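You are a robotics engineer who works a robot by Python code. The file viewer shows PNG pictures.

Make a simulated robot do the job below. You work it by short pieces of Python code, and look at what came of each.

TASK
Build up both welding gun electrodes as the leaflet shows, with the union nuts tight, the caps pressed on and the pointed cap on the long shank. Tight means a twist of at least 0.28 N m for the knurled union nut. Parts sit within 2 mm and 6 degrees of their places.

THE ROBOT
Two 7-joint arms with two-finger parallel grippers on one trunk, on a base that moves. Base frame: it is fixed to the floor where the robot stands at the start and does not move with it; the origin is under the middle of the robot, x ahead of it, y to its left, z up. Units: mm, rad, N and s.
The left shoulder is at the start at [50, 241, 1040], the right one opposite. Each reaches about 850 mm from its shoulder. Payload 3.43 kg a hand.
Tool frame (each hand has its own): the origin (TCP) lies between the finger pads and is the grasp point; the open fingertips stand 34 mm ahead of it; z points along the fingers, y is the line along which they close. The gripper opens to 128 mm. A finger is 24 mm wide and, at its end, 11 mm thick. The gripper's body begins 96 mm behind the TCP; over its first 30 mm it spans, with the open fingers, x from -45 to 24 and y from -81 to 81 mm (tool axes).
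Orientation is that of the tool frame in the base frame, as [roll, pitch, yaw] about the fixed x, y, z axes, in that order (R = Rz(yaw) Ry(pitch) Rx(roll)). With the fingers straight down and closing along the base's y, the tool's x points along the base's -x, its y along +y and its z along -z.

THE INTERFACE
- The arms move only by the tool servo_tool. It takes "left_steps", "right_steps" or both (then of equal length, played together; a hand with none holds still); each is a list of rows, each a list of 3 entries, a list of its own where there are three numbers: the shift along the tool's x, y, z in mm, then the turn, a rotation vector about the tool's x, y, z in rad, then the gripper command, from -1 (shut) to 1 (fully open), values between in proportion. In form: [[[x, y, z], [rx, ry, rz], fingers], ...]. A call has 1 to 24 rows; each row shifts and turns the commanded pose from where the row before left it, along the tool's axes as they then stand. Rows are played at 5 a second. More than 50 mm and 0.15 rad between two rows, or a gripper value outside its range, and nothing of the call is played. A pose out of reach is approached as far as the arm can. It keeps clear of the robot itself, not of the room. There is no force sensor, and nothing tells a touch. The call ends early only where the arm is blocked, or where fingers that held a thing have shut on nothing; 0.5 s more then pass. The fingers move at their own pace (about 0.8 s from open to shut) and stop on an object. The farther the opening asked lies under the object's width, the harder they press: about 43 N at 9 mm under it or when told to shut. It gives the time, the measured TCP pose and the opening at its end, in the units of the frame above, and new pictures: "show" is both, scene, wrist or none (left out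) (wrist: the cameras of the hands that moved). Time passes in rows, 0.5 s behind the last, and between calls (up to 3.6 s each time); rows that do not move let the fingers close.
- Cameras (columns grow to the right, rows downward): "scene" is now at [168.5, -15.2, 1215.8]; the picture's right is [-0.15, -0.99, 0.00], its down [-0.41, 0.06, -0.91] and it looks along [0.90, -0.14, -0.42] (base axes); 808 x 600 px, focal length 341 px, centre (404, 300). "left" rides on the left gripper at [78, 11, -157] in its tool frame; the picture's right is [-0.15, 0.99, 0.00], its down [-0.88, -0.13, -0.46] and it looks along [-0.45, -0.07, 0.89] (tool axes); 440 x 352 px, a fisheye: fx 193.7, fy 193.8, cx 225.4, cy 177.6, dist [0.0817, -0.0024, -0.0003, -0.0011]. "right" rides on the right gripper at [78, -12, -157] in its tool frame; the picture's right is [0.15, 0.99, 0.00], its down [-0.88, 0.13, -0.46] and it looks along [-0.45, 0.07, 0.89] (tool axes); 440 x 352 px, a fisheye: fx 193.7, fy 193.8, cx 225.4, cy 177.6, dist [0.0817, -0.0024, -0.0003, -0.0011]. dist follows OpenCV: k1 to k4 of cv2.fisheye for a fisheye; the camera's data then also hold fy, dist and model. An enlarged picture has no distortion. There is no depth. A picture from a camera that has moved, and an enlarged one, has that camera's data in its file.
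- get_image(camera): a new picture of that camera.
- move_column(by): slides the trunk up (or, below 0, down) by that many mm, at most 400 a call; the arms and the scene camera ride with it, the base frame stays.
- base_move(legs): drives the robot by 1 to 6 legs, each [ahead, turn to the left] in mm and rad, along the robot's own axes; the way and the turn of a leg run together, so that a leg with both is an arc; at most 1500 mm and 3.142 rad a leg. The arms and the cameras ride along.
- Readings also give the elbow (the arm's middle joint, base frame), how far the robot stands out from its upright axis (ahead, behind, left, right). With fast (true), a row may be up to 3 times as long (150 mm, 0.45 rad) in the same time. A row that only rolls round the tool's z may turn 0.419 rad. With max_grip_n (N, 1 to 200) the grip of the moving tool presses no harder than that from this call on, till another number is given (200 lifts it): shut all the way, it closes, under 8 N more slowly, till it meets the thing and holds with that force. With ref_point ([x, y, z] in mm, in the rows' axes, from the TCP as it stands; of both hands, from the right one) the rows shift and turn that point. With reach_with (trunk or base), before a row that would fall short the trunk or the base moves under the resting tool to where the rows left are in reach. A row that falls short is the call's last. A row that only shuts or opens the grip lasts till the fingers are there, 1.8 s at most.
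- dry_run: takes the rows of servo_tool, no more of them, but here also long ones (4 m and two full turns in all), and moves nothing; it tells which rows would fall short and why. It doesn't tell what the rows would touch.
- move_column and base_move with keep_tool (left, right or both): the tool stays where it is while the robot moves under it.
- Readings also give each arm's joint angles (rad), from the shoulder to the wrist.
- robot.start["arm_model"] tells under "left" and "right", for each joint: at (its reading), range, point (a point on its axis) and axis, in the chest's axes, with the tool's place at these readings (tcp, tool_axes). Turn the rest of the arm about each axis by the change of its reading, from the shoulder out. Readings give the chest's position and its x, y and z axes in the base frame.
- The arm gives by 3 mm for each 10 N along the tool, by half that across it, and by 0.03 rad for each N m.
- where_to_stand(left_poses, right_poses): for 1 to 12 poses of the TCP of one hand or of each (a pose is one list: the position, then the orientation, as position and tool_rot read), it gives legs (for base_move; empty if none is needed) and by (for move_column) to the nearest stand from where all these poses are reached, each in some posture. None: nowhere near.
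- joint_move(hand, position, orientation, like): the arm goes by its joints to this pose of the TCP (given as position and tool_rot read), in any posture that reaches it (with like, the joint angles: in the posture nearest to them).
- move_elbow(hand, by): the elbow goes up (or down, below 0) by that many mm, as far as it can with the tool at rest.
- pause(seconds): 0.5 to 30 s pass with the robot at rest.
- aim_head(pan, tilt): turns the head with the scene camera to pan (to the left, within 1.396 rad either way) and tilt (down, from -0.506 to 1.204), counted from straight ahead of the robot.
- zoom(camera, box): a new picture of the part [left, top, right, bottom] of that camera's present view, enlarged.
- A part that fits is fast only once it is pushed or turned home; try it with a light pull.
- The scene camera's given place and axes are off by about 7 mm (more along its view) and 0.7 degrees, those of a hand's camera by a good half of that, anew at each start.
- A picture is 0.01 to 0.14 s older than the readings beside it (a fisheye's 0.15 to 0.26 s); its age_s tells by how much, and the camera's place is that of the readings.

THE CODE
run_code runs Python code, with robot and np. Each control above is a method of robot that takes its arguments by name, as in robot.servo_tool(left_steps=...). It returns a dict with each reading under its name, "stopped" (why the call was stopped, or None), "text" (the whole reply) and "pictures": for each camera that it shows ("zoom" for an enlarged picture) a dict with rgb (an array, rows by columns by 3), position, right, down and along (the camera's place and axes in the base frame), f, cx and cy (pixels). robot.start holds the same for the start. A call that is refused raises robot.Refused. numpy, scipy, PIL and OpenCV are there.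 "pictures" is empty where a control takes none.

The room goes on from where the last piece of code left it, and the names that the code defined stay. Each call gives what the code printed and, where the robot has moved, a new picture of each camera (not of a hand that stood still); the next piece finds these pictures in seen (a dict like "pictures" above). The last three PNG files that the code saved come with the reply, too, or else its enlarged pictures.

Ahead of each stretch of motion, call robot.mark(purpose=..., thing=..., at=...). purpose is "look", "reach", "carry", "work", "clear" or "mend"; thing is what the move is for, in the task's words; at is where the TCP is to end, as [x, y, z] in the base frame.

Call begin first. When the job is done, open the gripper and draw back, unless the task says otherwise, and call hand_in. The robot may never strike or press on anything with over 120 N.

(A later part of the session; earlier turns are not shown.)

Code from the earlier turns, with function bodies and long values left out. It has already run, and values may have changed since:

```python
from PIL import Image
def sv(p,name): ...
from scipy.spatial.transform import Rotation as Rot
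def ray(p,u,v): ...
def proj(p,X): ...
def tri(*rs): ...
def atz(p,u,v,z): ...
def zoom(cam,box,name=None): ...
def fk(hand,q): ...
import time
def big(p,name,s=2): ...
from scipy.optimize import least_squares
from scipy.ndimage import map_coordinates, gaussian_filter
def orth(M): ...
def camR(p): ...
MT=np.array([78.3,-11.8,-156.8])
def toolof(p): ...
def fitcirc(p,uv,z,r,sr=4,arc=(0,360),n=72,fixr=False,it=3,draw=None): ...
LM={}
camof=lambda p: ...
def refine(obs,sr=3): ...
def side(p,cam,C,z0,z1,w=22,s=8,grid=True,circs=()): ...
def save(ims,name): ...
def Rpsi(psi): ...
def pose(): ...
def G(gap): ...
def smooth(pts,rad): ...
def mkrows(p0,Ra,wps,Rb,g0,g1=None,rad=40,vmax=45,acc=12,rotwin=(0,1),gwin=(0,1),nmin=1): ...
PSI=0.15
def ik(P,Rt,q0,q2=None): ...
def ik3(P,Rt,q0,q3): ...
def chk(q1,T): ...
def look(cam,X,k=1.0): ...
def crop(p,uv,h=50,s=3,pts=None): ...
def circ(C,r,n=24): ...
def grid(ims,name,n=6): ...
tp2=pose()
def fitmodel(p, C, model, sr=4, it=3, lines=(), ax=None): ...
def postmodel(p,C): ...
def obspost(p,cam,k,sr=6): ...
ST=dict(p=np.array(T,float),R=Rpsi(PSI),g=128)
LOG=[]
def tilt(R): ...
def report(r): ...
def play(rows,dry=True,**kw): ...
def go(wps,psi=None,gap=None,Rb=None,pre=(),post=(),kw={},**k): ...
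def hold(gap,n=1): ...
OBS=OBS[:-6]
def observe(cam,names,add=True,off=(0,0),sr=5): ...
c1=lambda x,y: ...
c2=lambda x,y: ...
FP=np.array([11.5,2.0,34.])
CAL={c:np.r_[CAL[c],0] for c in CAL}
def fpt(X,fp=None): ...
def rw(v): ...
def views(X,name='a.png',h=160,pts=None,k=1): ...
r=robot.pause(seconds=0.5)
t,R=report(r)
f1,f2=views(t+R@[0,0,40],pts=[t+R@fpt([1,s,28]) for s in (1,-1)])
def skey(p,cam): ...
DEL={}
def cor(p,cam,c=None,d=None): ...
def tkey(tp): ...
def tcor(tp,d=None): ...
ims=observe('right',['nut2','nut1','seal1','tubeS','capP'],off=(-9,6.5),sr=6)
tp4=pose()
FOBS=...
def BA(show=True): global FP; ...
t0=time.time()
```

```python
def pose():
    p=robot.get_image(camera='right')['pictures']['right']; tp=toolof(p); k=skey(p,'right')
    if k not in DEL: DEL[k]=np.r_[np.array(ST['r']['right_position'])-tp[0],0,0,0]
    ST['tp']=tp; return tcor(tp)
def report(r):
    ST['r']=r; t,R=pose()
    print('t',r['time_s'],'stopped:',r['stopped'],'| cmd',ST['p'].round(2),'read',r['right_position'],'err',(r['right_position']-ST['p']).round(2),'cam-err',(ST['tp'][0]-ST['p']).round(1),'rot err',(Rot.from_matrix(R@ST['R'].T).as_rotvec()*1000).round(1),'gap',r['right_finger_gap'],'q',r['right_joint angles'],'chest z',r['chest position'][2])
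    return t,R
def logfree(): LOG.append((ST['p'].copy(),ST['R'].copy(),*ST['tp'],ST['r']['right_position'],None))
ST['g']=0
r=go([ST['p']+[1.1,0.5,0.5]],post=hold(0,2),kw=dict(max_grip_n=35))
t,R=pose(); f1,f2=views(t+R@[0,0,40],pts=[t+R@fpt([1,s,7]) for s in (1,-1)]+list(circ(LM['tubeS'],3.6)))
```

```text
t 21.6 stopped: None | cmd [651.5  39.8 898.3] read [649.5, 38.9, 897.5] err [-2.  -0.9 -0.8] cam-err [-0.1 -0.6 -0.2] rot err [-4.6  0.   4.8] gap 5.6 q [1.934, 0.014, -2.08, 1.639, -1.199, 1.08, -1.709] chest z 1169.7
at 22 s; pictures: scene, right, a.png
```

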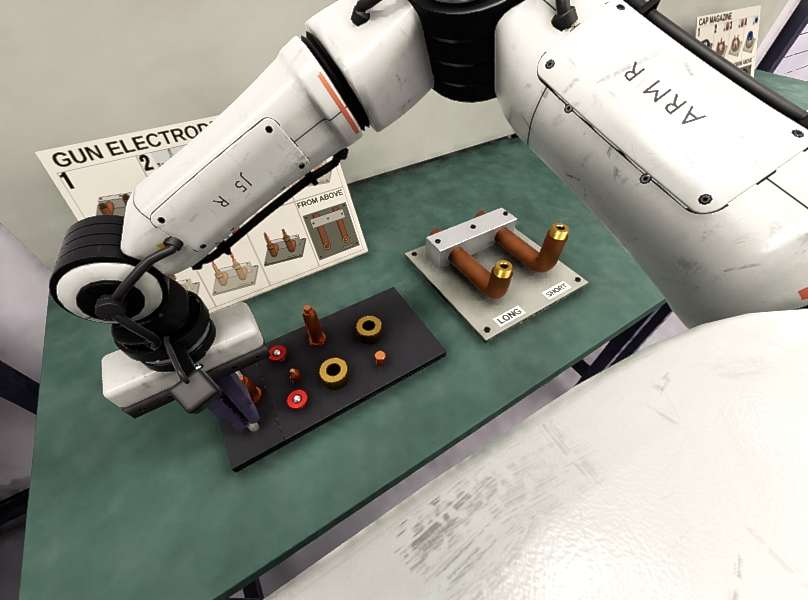

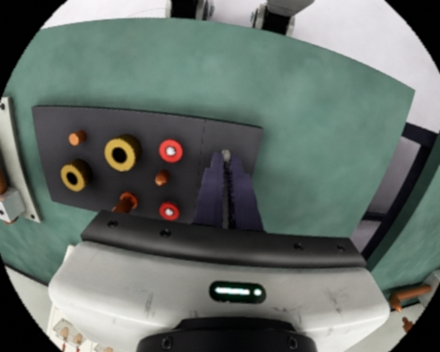

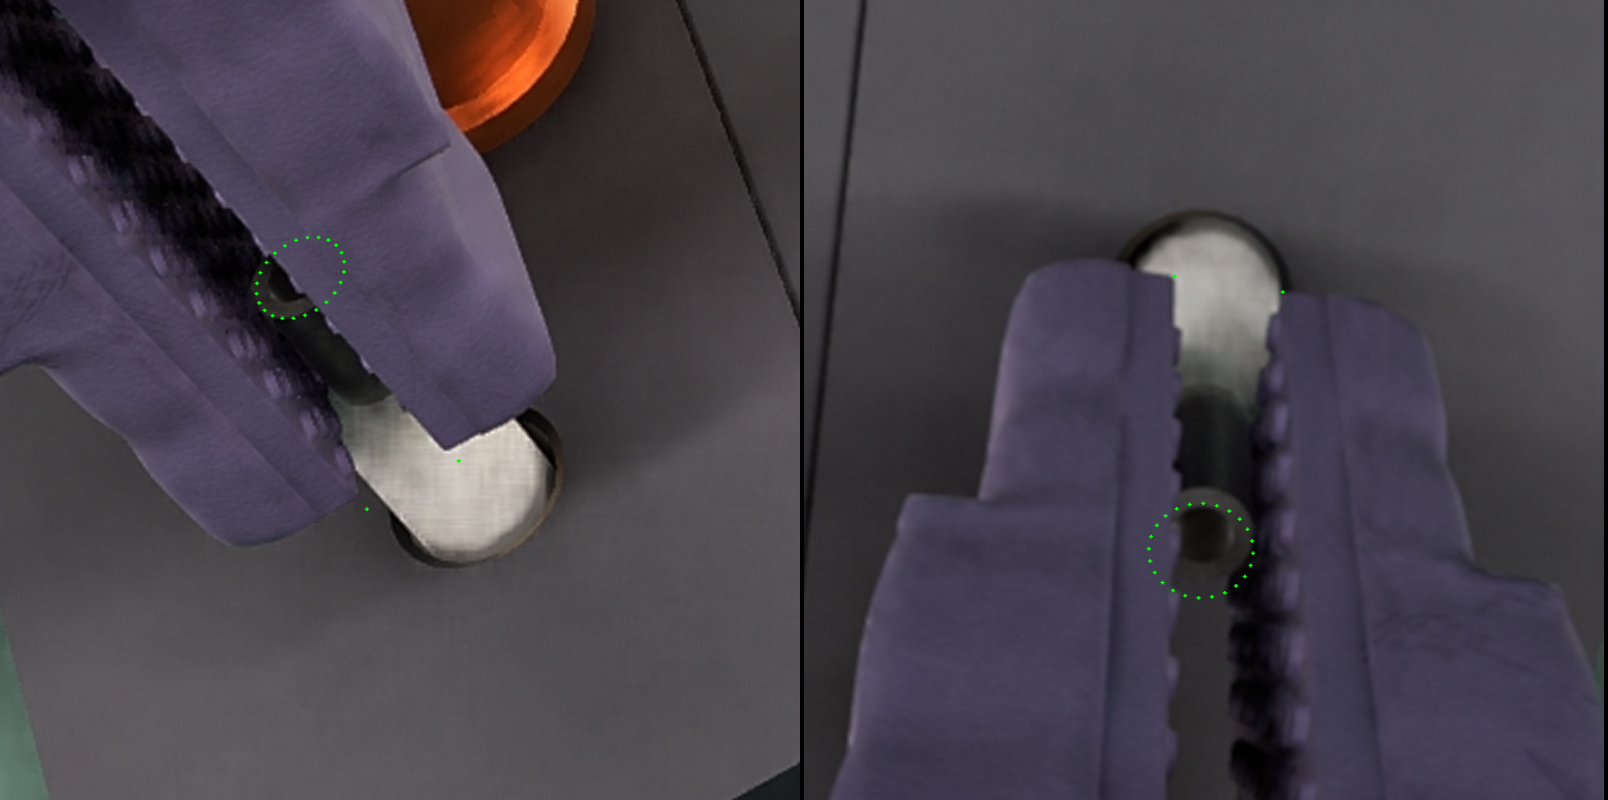

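```python
def pose():
    p=robot.get_image(camera='right')['pictures']['right']; tp=toolof(p); k=skey(p,'right')
    if k not in DEL: DEL[k]=np.r_[(np.array(ST['r']['right_position'])-tp[0])/2,0,0,0]
    ST['tp']=tp; return tcor(tp)
PS2=-0.2
tgt=LM['postS']+[0,0,82]
robot.mark(purpose='carry',thing='short cooling tube',at=(LM['postS']+[0,0,50]).tolist())
p=ST['p']
r=go([[p[0],p[1],1020],[tgt[0]-5,tgt[1]+25,1060],tgt],psi=PS2,rad=[85,60],rotwin=(0.12,0.92),post=hold(0,1))
t,R=pose(); f1,f2=views(t+R@[0,0,65],pts=[t+R@fpt([1,s,7]) for s in (1,-1)]+list(circ(LM['postS'],13.25))+list(circ(t+R@[0,0,73],6.1)))
```

```text
t 26.0 stopped: None | cmd [ 740.16 -515.83 1029.57] read [739.7, -515.2, 1028.2] err [-0.46  0.63 -1.37] cam-err [ 0.2 -0.2  0.4] rot err [-0.1  1.7  1.9] gap 5.5 q [2.358, 1.393, -2.183, 1.541, -1.449, 1.742, -2.674] chest z 1169.5
at 26 s; pictures: scene, right, a.png
```

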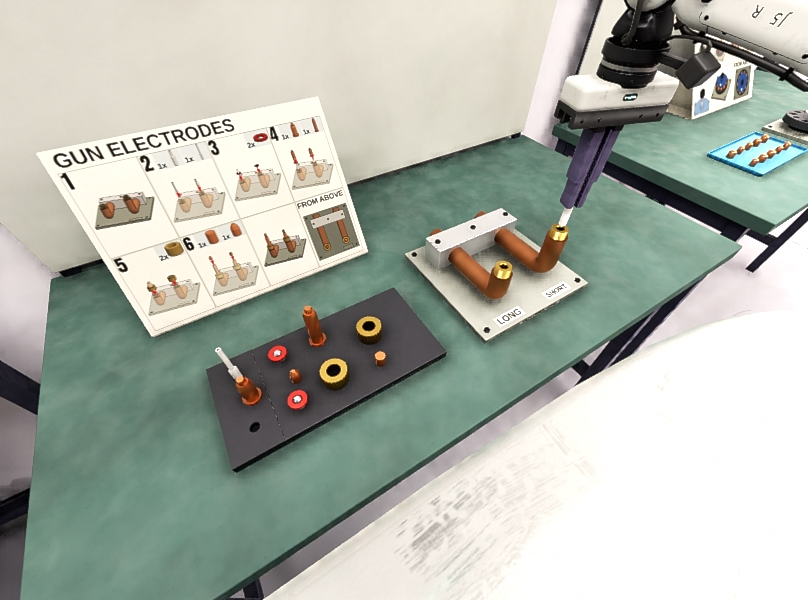

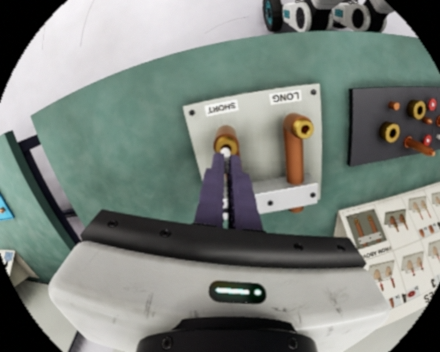

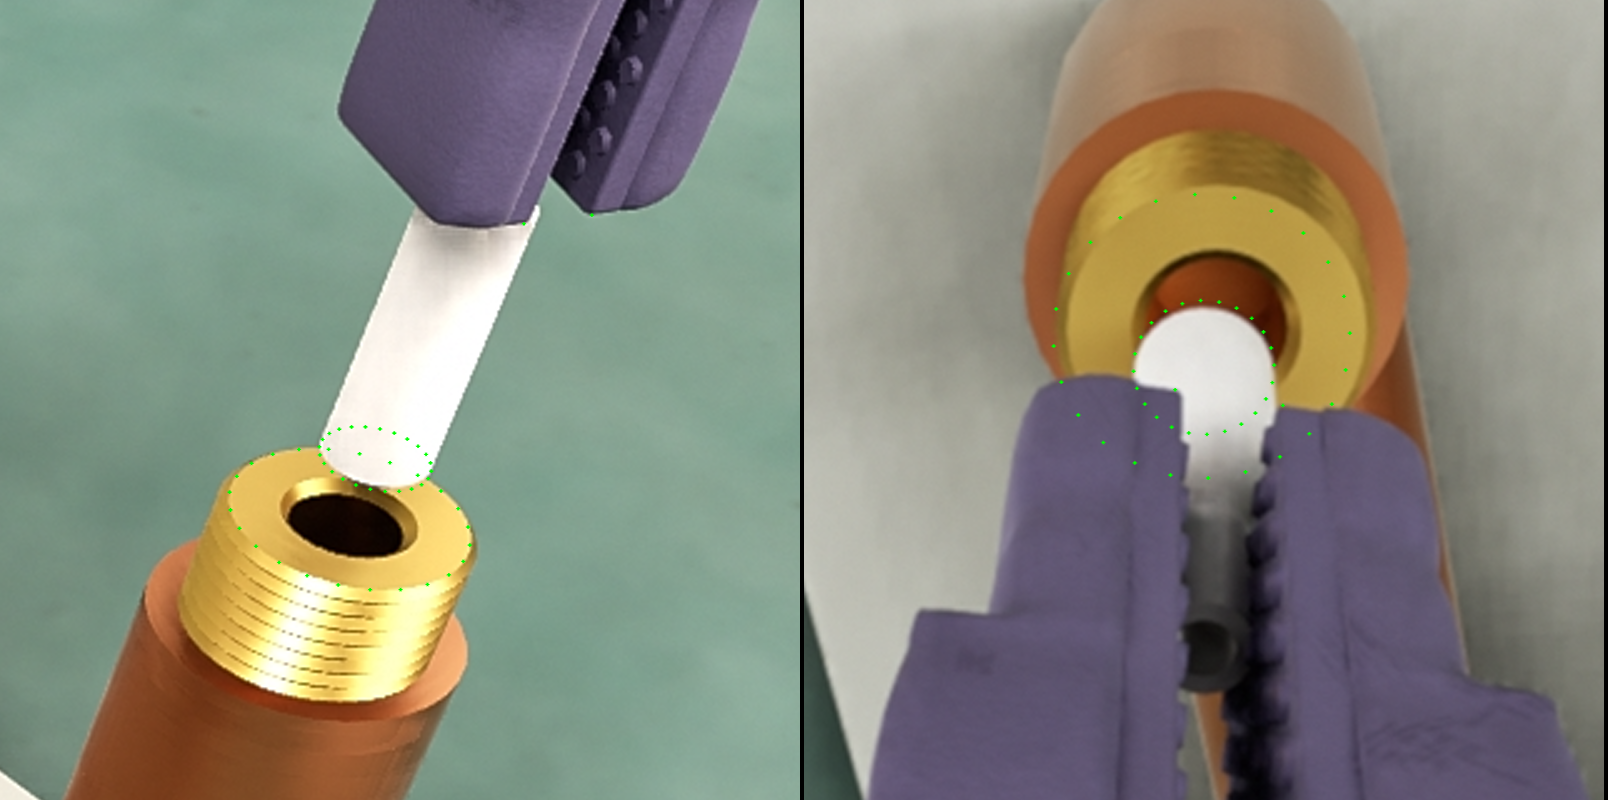

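```python
XV=t+R@[0,0,65]
def pick(p,cam,X,xy,h=160): return proj(cor(p,cam),X)+(np.array(xy,float)-[400+(804 if cam=='right' else 0),400])*h/400
FOBS+=[([1,1,7],ST['tp'],'scene',f1,pick(f1,'scene',XV,(526,222)),.3),([1,-1,7],ST['tp'],'scene',f1,pick(f1,'scene',XV,(590,215)),.3)]
logfree()
def addmodel(p,cam,k,model,off=(0,0,0),sr=6,add=True,lines=(),hh=18):
    q=cor(p,cam); C,e,X=fitmodel(q,LM[k]+off,model,sr=sr,lines=lines,it=4); u=proj(q,C); print(k,cam,(C-LM[k]).round(2),round(e,2))
    if add: OBS.append([k,cam,p,u,0.5])
    h=q['f']*hh/np.linalg.norm(C-q['position']); return crop(p,u,h,200/h,proj(q,X[::2]))
ims=[addmodel(f2,'right','postS',[(-1.2,6.3,120,240),(0,13.25,90,130),(0,13.25,230,270)],off=(-0.8,1.3,0)),obspost(look('right',LM['postL']),'right','postL',8)]+observe('right',['nut2','nut1','capF','seal1','shankL'])
grid(ims,'a.png',4); BA(False)
```

```text
postS right [-1.59  1.37  0.  ] 0.59
postL right [-0.12  -0.043  0.   ] 0.23893965332887024
nut2 right [-0.3  0.4] mm [ 0.22 -0.09] 20.03 0.068 True
nut1 right [-0.2  0.4] mm [0.44 0.03] 20.33 0.15 False
capF right [-0.8  0.3] mm [ 0.19 -0.44] 7.87 0.17 False
seal1 right [-0.5  0.4] mm [ 0.46 -0.3 ] 13.8 0.153 False
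shankL right [ 0.1 -0.1] mm [-0.05  0.03] 4.71 0.069 True
scene [ 5.1   1.83 -0.75] [-0.3  3.2  2.1 -0.4] +- [1.  1.1 1.1] [1.8 1.5 1.2 1.5]
left [ 1.34 -2.73  7.86] [1.6 2.1 1.5 0.9] +- [1.4 1.7 1.8] [2.7 2.3 1.4 2. ]
right [-0.69 -0.55 -6.96] [ 4.   3.3 -4.7 -0.8] +- [0.3 0.4 0.7] [1.8 1.  1.  1.5]
FP [11.657  0.433 33.941]
tubeL [740.95  52.63 910.11] +- [0.8 0.5 1.1] s0.1 r0.1 l0.3 s0.4
tubeS [651.29  39.14 880.78] +- [0.5 0.4 0.7] s0.3 r0.2 l0.2 s0.2 l0.0 r0.2 s0.1 r0.4
shankS [697.8   35.9  888.03] +- [0.5 0.4 0.7] s0.0 r0.3 l0.2 s0.2 l0.1 r0.2 l0.4 r0.2
shankL [759.85 -76.32 918.01] +- [0.5 0.3 0.6] s0.0 r0.2 l0.4 s0.5 l0.2 s0.1 r0.1
seal1 [661.09 -25.17 848.26] +- [0.4 0.3 0.7] s0.1 r0.6 l0.2 s0.6 l0.1 r0.8 l0.4 r0.1 s0.2 r0.5
seal2 [750.12 -11.9  848.41] +- [0.5 0.4 0.7] s0.4 r0.3 l0.4 s0.1 l0.1 l0.3 r0.6 s0.1
capP [701.73 -29.81 858.44] +- [0.5 0.3 0.6] s0.2 r0.1 l0.2 s0.2 l0.1 r0.2 r0.4 s0.2 r0.2
capF [ 679.   -157.8   854.16] +- [0.4 0.3 0.6] s0.3 l0.8 s0.4 l0.3 r0.3
nut1 [679.5  -84.92 859.29] +- [0.4 0.3 0.6] s0.3 r0.4 l0.1 s0.2 l0.1 r0.3 l0.3 r0.5 s0.2 r0.3
nut2 [ 736.12 -159.67  859.34] +- [0.4 0.3 0.6] s0.5 l0.2 s0.4 l0.3 r1.4 l0.5 r0.2 s0.2 r0.8 r0.6
postL [ 721.4  -395.98  918.51] +- [0.4 0.3 0.5] s0.8 r1.1 l0.3 r1.1 r1.1
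postS [ 738.72 -514.47  949.  ] +- [0.5 0.4 0.6] s1.0 r0.7 l0.4 r2.1 r3.2
fing [ 0.6  0.   0.1 -0.5 -0.5 -0.4 -0.5 -0.5  0.8 -0.1  0.5 -0.2  0.1 -0.2  1.   0.2 -0.1  0.6 -0.7  0.  -0.2 -0.  -1.  -0.3  0.1  0.1  0.3  0.3 -1.1  0.   0.3
 -0.5 -1.3 -0.3 -0.1 -0.9]
cmd [651.7  38.6 934.1] true-cmd [ 1.15 -0.12  1.19] true-read [0.42 0.27 0.32]
cmd [650.4  39.3 897.8] true-cmd [-0.75 -1.08 -0.12] true-read [0.15 0.22 0.08]
cmd [ 660. -260. 1100.] true-cmd [ 0.25 -0.07 -0.05] true-read [-0.45 -0.07  0.15]
cmd [ 740.2 -515.8 1029.6] true-cmd [ 0.    0.16 -0.21] true-read [ 0.46 -0.47  1.16]
at 26 s; pictures: a.png
```

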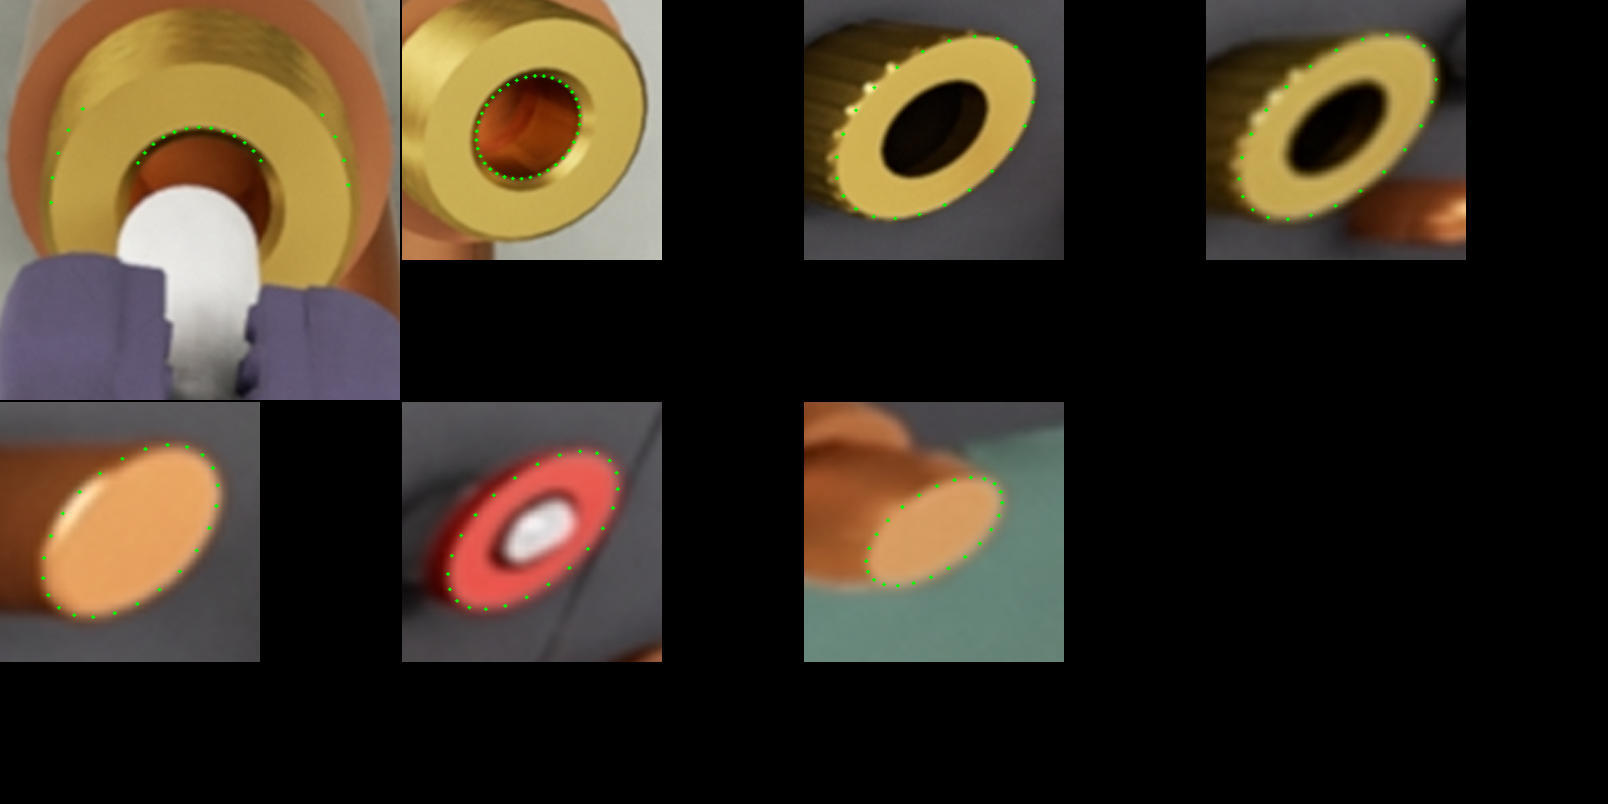

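```python
OBS=[o for o in OBS if not (o[0]=='postS' and o[2] is f2)]
im=addmodel(f2,'right','postS',[(0,13.25,85,275)],sr=3); BA(False)
def fit3(vs,C,sr=5,it=4,free=(0,1,2),name=None,hh=20,tl=(0,0),cen=(0,0,0)):
    # vs: (pic,cam,arcs,lines); params x,y,z,tiltx,tilty (axis slope)
    x=np.r_[np.array(C,float),tl]; V=[]
    for p,cam,arcs,lines in vs:
        q=cor(p,cam); img=gaussian_filter(p['rgb'].astype(float),(0.7,0.7,0)); v=x[:2]-q['position'][:2]; a0=np.arctan2(v[1],v[0]); O=[];T=[]
        for dz,r_,a,b in arcs:
            th=a0+np.radians(np.arange(a,b+.1,5.)); O.append(np.stack([r_*np.cos(th),r_*np.sin(th),dz+0*th],1)); T.append(np.stack([-np.sin(th),np.cos(th),0*th],1))
        for r_,z0,z1,sd in lines:
            th=a0+sd*(np.pi/2+np.arcsin(r_/np.linalg.norm(v))); zz=np.linspace(z0,z1,14)
            O.append(np.stack([r_*np.cos(th)+0*zz,r_*np.sin(th)+0*zz,zz],1)); T.append(np.tile([0,0,1.],(14,1)))
        V.append((q,img,np.vstack(O),np.vstack(T)))
    W=lambda x,O: x[:3]+Rot.from_rotvec([-x[4],x[3],0]).apply(O)
    free=list(free)
    for k in range(it):
        Es=[]
        for q,img,O,T in V:
            smp=lambda Q: np.stack([map_coordinates(img[...,c],[Q[...,1]-.5,Q[...,0]-.5],order=3,mode='nearest') for c in range(3)],-1)
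            P=proj(q,W(x,O)); D=proj(q,W(x,O+.01*T))-P; N=np.stack([D[:,1],-D[:,0]],1);N/=np.linalg.norm(N,axis=1)[:,None]
            w=sr if k<2 else min(sr,2.5); s=np.arange(-w,w+.01,0.1); Q=P[:,None]+s[None,:,None]*N[:,None]
            g=np.linalg.norm(smp(Q+.5*N[:,None])-smp(Q-.5*N[:,None]),axis=-1); j=g.argmax(1)
            Es.append((P+s[j][:,None]*N,N,((j>0)&(j<len(s)-1))*np.minimum(1,g.max(1)/10)))
        def f(y):
            z=x.copy(); z[free]+=y; return np.concatenate([wt*((proj(q,W(z,O))-E)*N).sum(1) for (q,_,O,_),(E,N,wt) in zip(V,Es)])
        o=least_squares(f,np.zeros(len(free)),loss='cauchy',f_scale=0.7 if k else 2,x_scale='jac'); x[free]+=o.x
    sd=0.5*np.sqrt(np.diag(np.linalg.pinv(o.jac.T@o.jac)))*3
    print('fit',x[:3].round(2),'tilt mrad',(x[3:]*1000).round(0),'+-',sd.round(2),'med px',round(float(np.median(abs(o.fun[o.fun!=0]))),2),'used',(o.fun!=0).mean().round(2))
    if name:
        ims=[]
        for q,_,O,_ in V:
            h=q['f']*hh/((x[:3]-q['position'])@q['along']); ims.append(crop(q,proj(q,x[:3]+cen),h,350/h,proj(q,W(x,O))))
        save(ims,name)
    return x
t,R=tcor(ST['tp'])
x=fit3([(f1,'scene',[(0,6.0,100,260)],[(6.0,2,22,1),(6.0,2,22,-1)]),(f2,'right',[(0,6.0,100,260)],[(6.0,0,6,1)])],t+R@[0,0,72.5],name='a.png')
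print('in tool',R.T@(x[:3]-t),'to post',LM['postS']-x[:3])
```

```text
postS right [ 0.54 -0.02  0.  ] 0.1
scene [ 5.21  1.74 -0.77] [-0.4  3.   1.8 -0.2] +- [1.  1.1 1.1] [1.8 1.5 1.2 1.5]
left [ 1.16 -2.72  7.83] [1.8 2.3 1.1 0.9] +- [1.4 1.7 1.8] [2.7 2.3 1.4 2. ]
right [-0.75 -0.56 -7.08] [ 4.1  3.5 -4.9 -0.5] +- [0.3 0.4 0.7] [1.8 1.  1.  1.5]
FP [11.637  0.434 33.943]
tubeL [740.85  52.62 910.19] +- [0.8 0.5 1. ] s0.0 r0.2 l0.2 s0.5
tubeS [651.22  39.1  880.87] +- [0.5 0.4 0.7] s0.3 r0.2 l0.2 s0.2 l0.0 r0.2 s0.1 r0.5
shankS [697.71  35.87 888.13] +- [0.5 0.4 0.7] s0.0 r0.3 l0.2 s0.2 l0.1 r0.2 l0.4 r0.1
shankL [759.82 -76.3  918.07] +- [0.5 0.3 0.6] s0.0 r0.2 l0.4 s0.4 l0.2 s0.1 r0.2
seal1 [661.03 -25.2  848.35] +- [0.4 0.3 0.7] s0.1 r0.6 l0.2 s0.6 l0.1 r0.8 l0.4 r0.1 s0.2 r0.6
seal2 [750.04 -11.9  848.5 ] +- [0.5 0.4 0.7] s0.4 r0.4 l0.4 s0.1 l0.1 l0.4 r0.7 s0.1
capP [701.66 -29.83 858.54] +- [0.4 0.3 0.6] s0.2 r0.1 l0.2 s0.2 l0.1 r0.1 r0.4 s0.2 r0.2
capF [ 679.   -157.8   854.25] +- [0.4 0.3 0.6] s0.3 l0.7 s0.4 l0.3 r0.4
nut1 [679.46 -84.93 859.38] +- [0.4 0.3 0.6] s0.3 r0.4 l0.1 s0.2 l0.1 r0.4 l0.3 r0.5 s0.2 r0.3
nut2 [ 736.11 -159.65  859.42] +- [0.4 0.3 0.6] s0.4 l0.2 s0.4 l0.3 r1.4 l0.5 r0.3 s0.2 r0.9 r0.6
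postL [ 721.42 -395.94  918.57] +- [0.4 0.3 0.5] s0.7 r1.1 l0.2 r0.6 r0.5
postS [ 739.16 -514.56  948.91] +- [0.5 0.4 0.6] s0.7 r0.3 l0.2 r1.3 r0.4
fing [ 0.7  0.1  0.2 -0.5 -0.5 -0.3 -0.5 -0.5  0.7 -0.1  0.4 -0.2  0.1 -0.2  0.9  0.2 -0.2  0.6 -0.8  0.1 -0.3 -0.1 -1.  -0.4  0.   0.   0.2  0.2 -0.9  0.3  0.4
 -0.2 -0.6  0.2  0.6 -0.4]
cmd [651.7  38.6 934.1] true-cmd [ 1.14 -0.12  1.18] true-read [0.41 0.27 0.31]
cmd [650.4  39.3 897.8] true-cmd [-0.76 -1.08 -0.13] true-read [0.14 0.22 0.07]
cmd [ 660. -260. 1100.] true-cmd [ 0.34 -0.04 -0.03] true-read [-0.36 -0.04  0.17]
cmd [ 740.2 -515.8 1029.6] true-cmd [-0.1   0.14 -0.22] true-read [ 0.36 -0.49  1.15]
fit [ 740.21 -515.72  956.62] tilt mrad [0. 0.] +- [0.1  0.07 0.13] med px 0.3 used 0.99
in tool [-0.291  0.043 72.722] to post [-1.053  1.159 -7.714]
at 26 s; pictures: a.png
```

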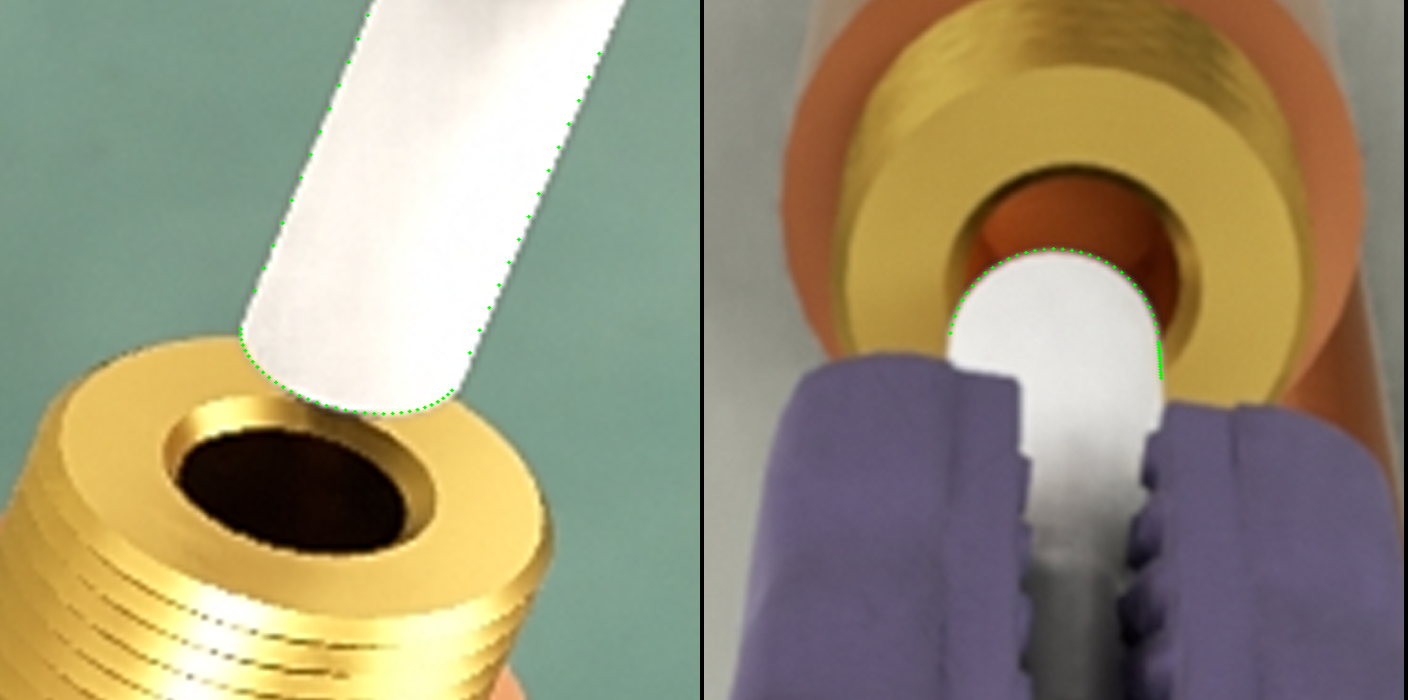

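```python
p=ST['p']+[-1.05,1.16,0]
r=go([p-[0,0,2],p-[0,0,22]],rad=2,vmax=5,acc=3,post=hold(0,1))
t,R=pose(); f1,f2=views(t+R@[0,0,50],pts=[t+R@fpt([1,s,7]) for s in (1,-1)]+list(circ(LM['postS'],13.25)))
```

```text
t 27.4 stopped: None | cmd [ 739.11 -514.67 1007.57] read [739.0, -514.3, 1007.3] err [-0.11  0.37 -0.27] cam-err [ 0.8 -0.5  0. ] rot err [-0.3  1.6  2. ] gap 5.5 q [2.32, 1.415, -2.192, 1.569, -1.464, 1.693, -2.665] chest z 1169.5
at 27 s; pictures: scene, right, a.png
```

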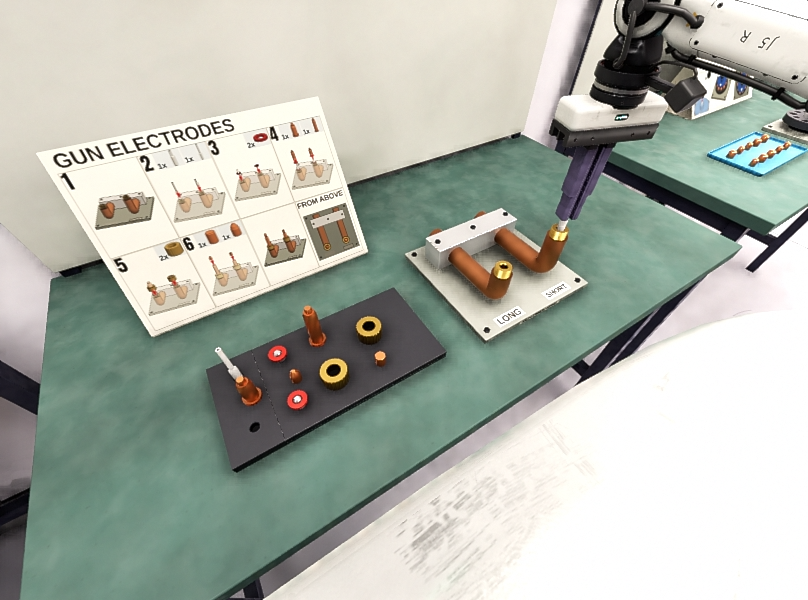

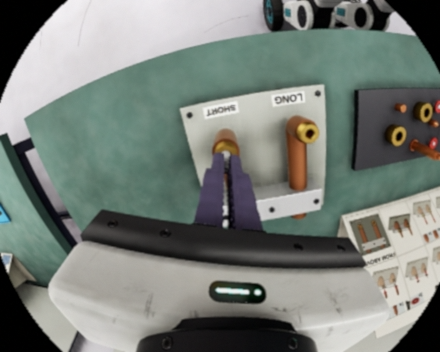

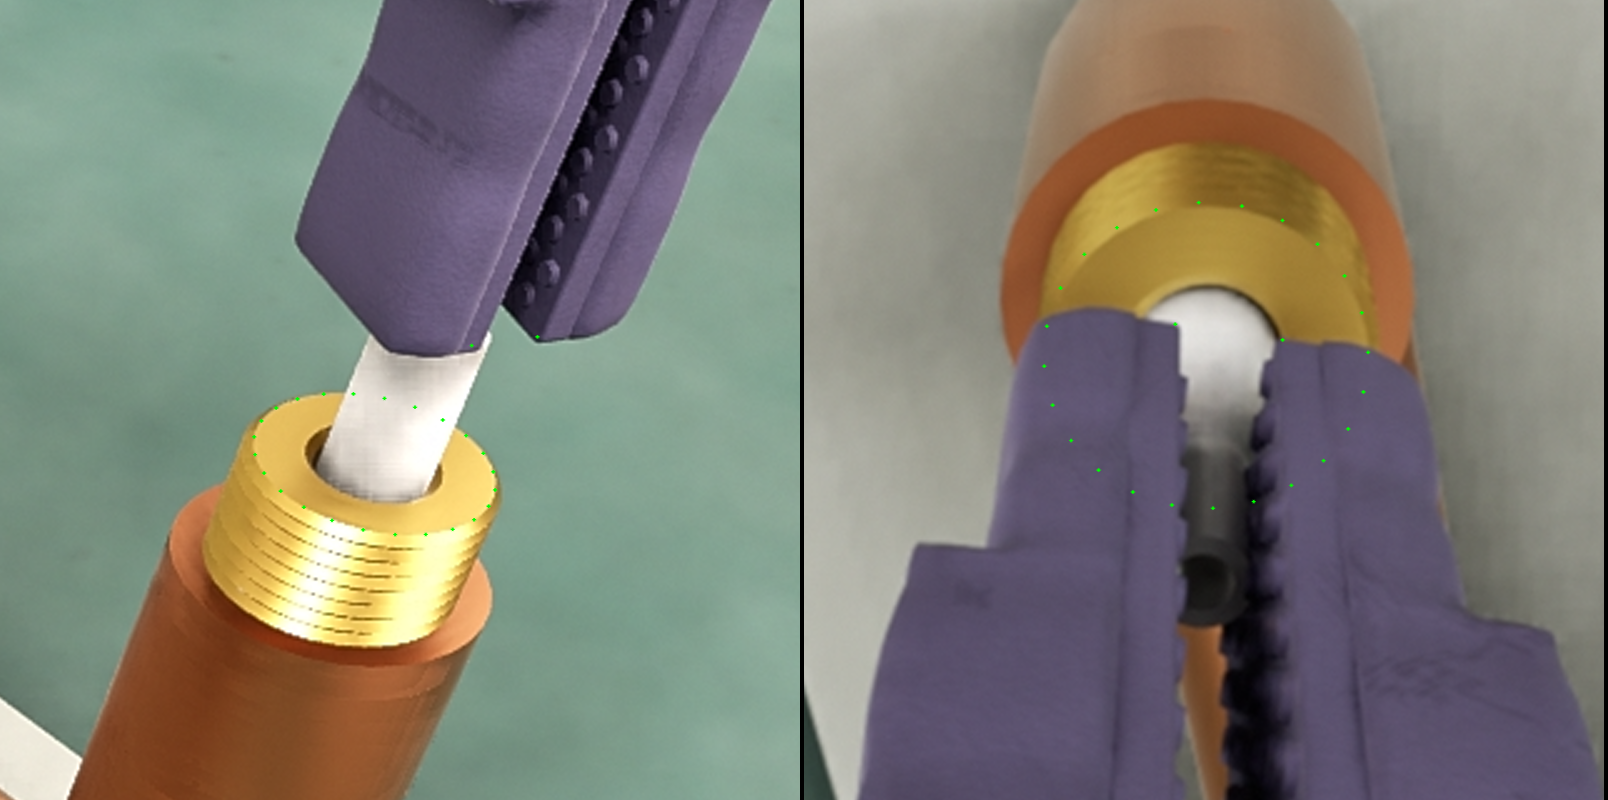

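```python
robot.mark(purpose='work',thing='short cooling tube',at=(ST['p']-[0,0,10]).tolist())
r=go([ST['p']-[0,0,10]],vmax=4,acc=4,post=hold(0,1))
t,R=pose(); f1,f2=views(t+R@[0,0,40],pts=[t+R@fpt([1,s,7]) for s in (1,-1)]+list(circ(LM['postS'],13.25))+list(circ(t+R@[-.3,0,17.3],3.6)))
```

```text
t 28.5 stopped: None | cmd [ 739.11 -514.67  997.57] read [739.2, -513.9, 1003.7] err [0.09 0.77 6.13] cam-err [ 0.4 -0.   5.7] rot err [-2.9  2.   1.9] gap 5.5 q [2.304, 1.414, -2.194, 1.569, -1.466, 1.679, -2.667] chest z 1170.8
at 29 s; pictures: scene, right, a.png
```

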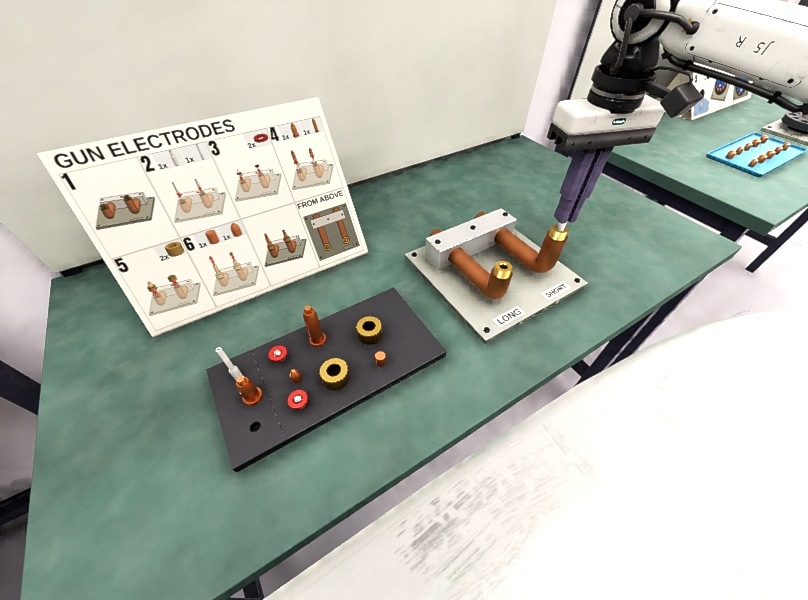

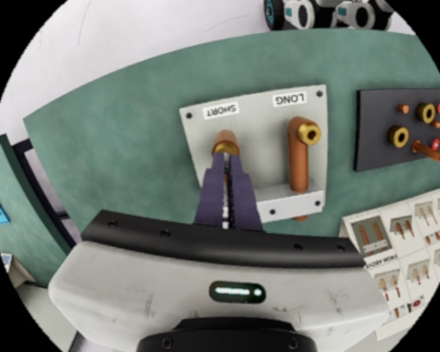

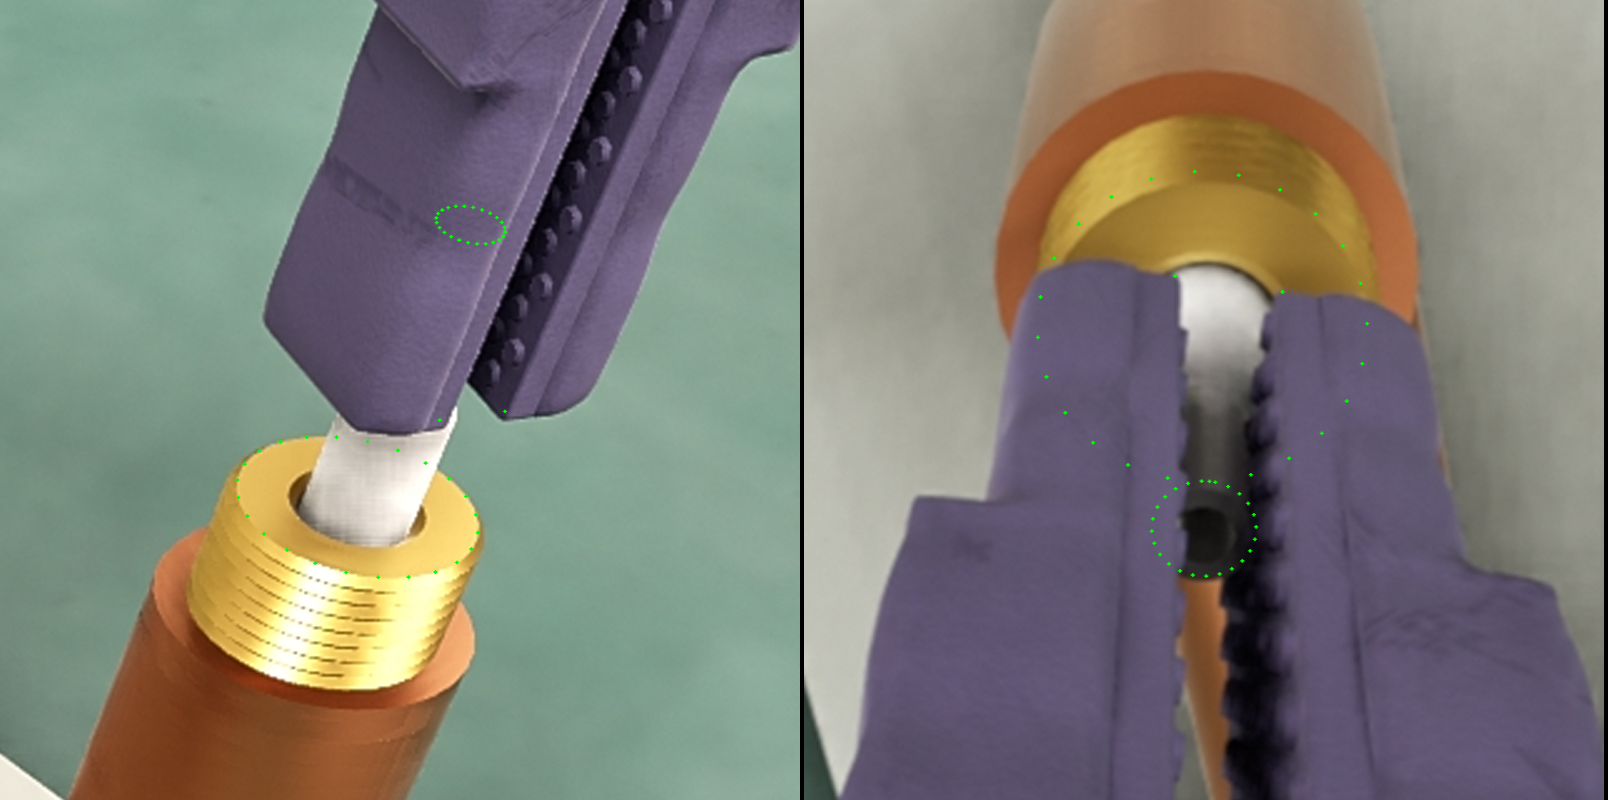

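```python
a=zoom('scene',[225,125,360,225]); Image.fromarray(a['rgb'][120:500,20:700]).resize((1700,950),Image.BICUBIC).save('a.png')
old=[o for o in OBS if o[0]=='postS'][-1][2]; q=cor(old,'right')
ims=[crop(old,proj(q,LM['postS']),50,6,proj(q,circ(LM['postS']-[0,0,d],6.3))) for d in (18,25)]
save(ims,'b.png')
```

```text
at 29 s; pictures: a.png, b.png
```

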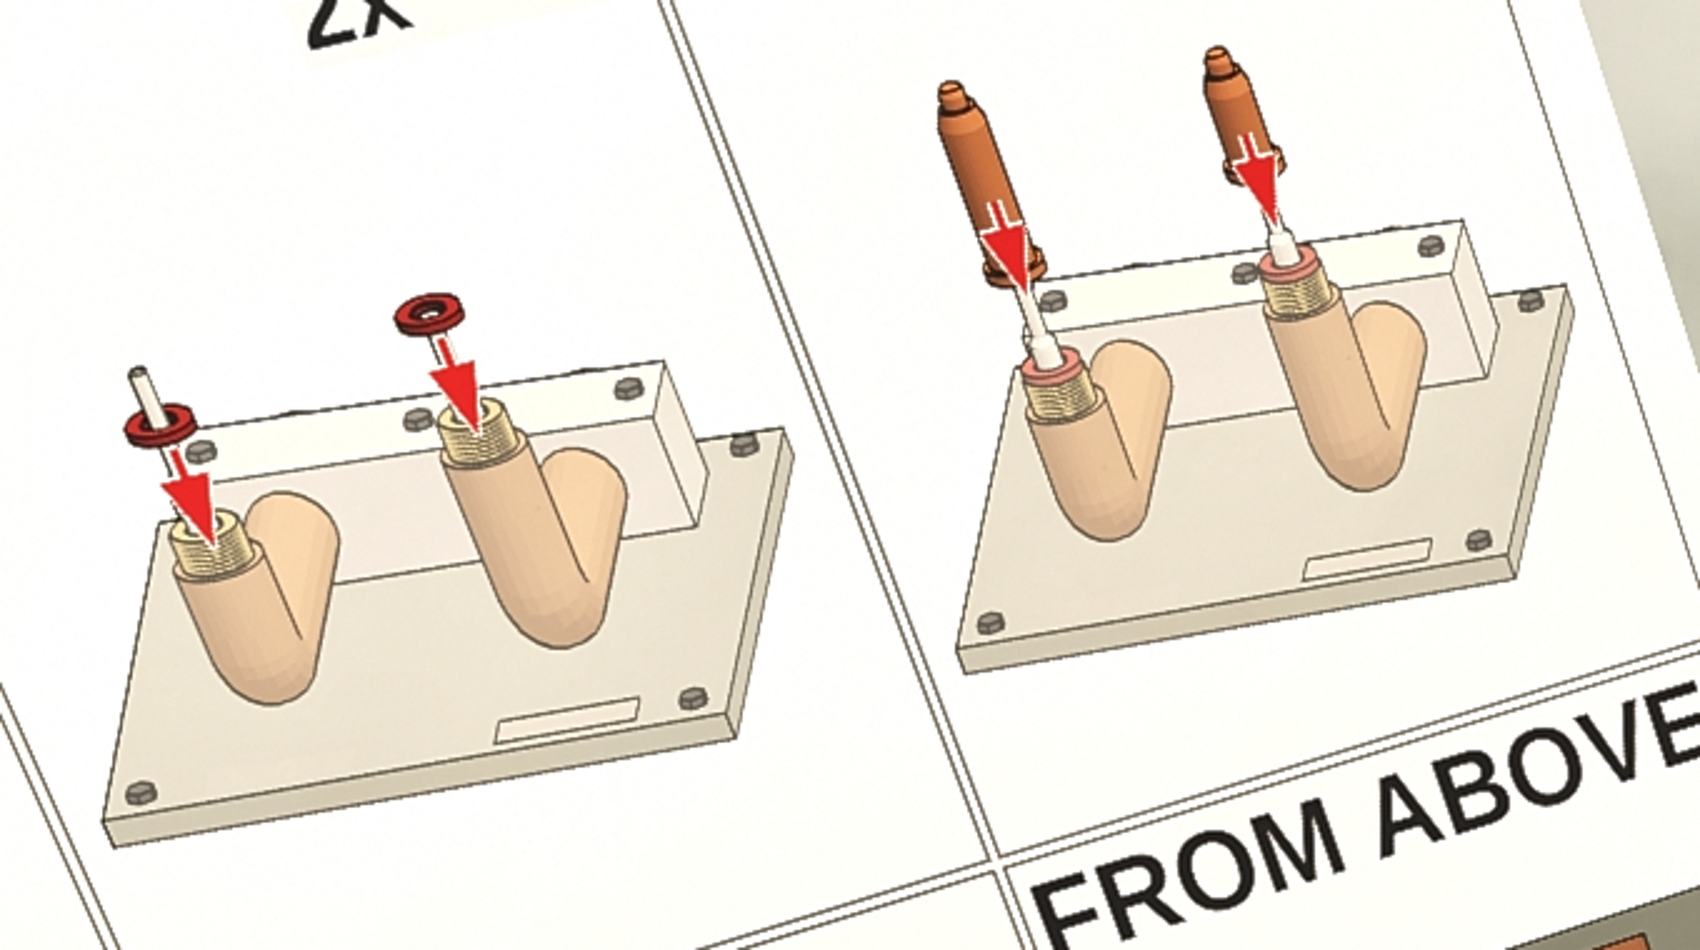

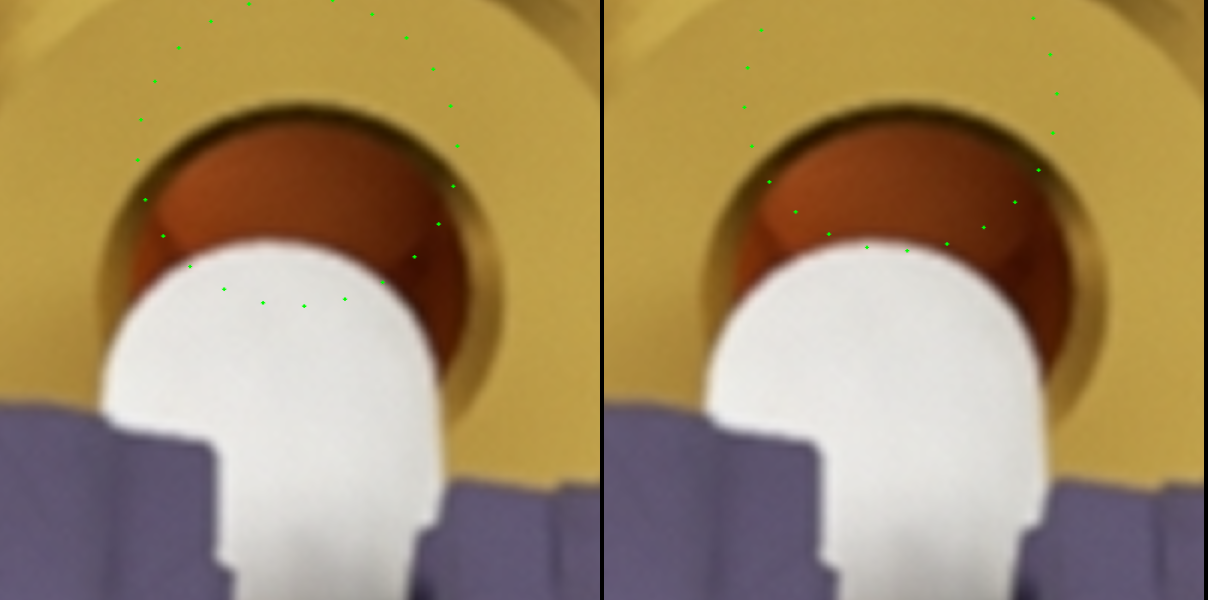

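```python
ims=[crop(old,proj(q,LM['postS']),36,7,proj(q,circ(LM['postS']-[0,0,d],6.3,48))) for d in (19,20,21)]
save([np.clip(i*1.8,0,255).astype(np.uint8) for i in ims],'b.png')
# fixture bolts and label corners as extra landmarks
s1=zoom('scene',[470,255,605,355],'a.png'); r1_=zoom('right',[175,78,247,150]); r2_=zoom('right',[262,78,334,150])
Image.fromarray(np.hstack([r1_['rgb'],r2_['rgb']])).resize((1760,880),Image.BICUBIC).save('c.png')
```

```text
at 29 s; pictures: b.png, a.png, c.png
```

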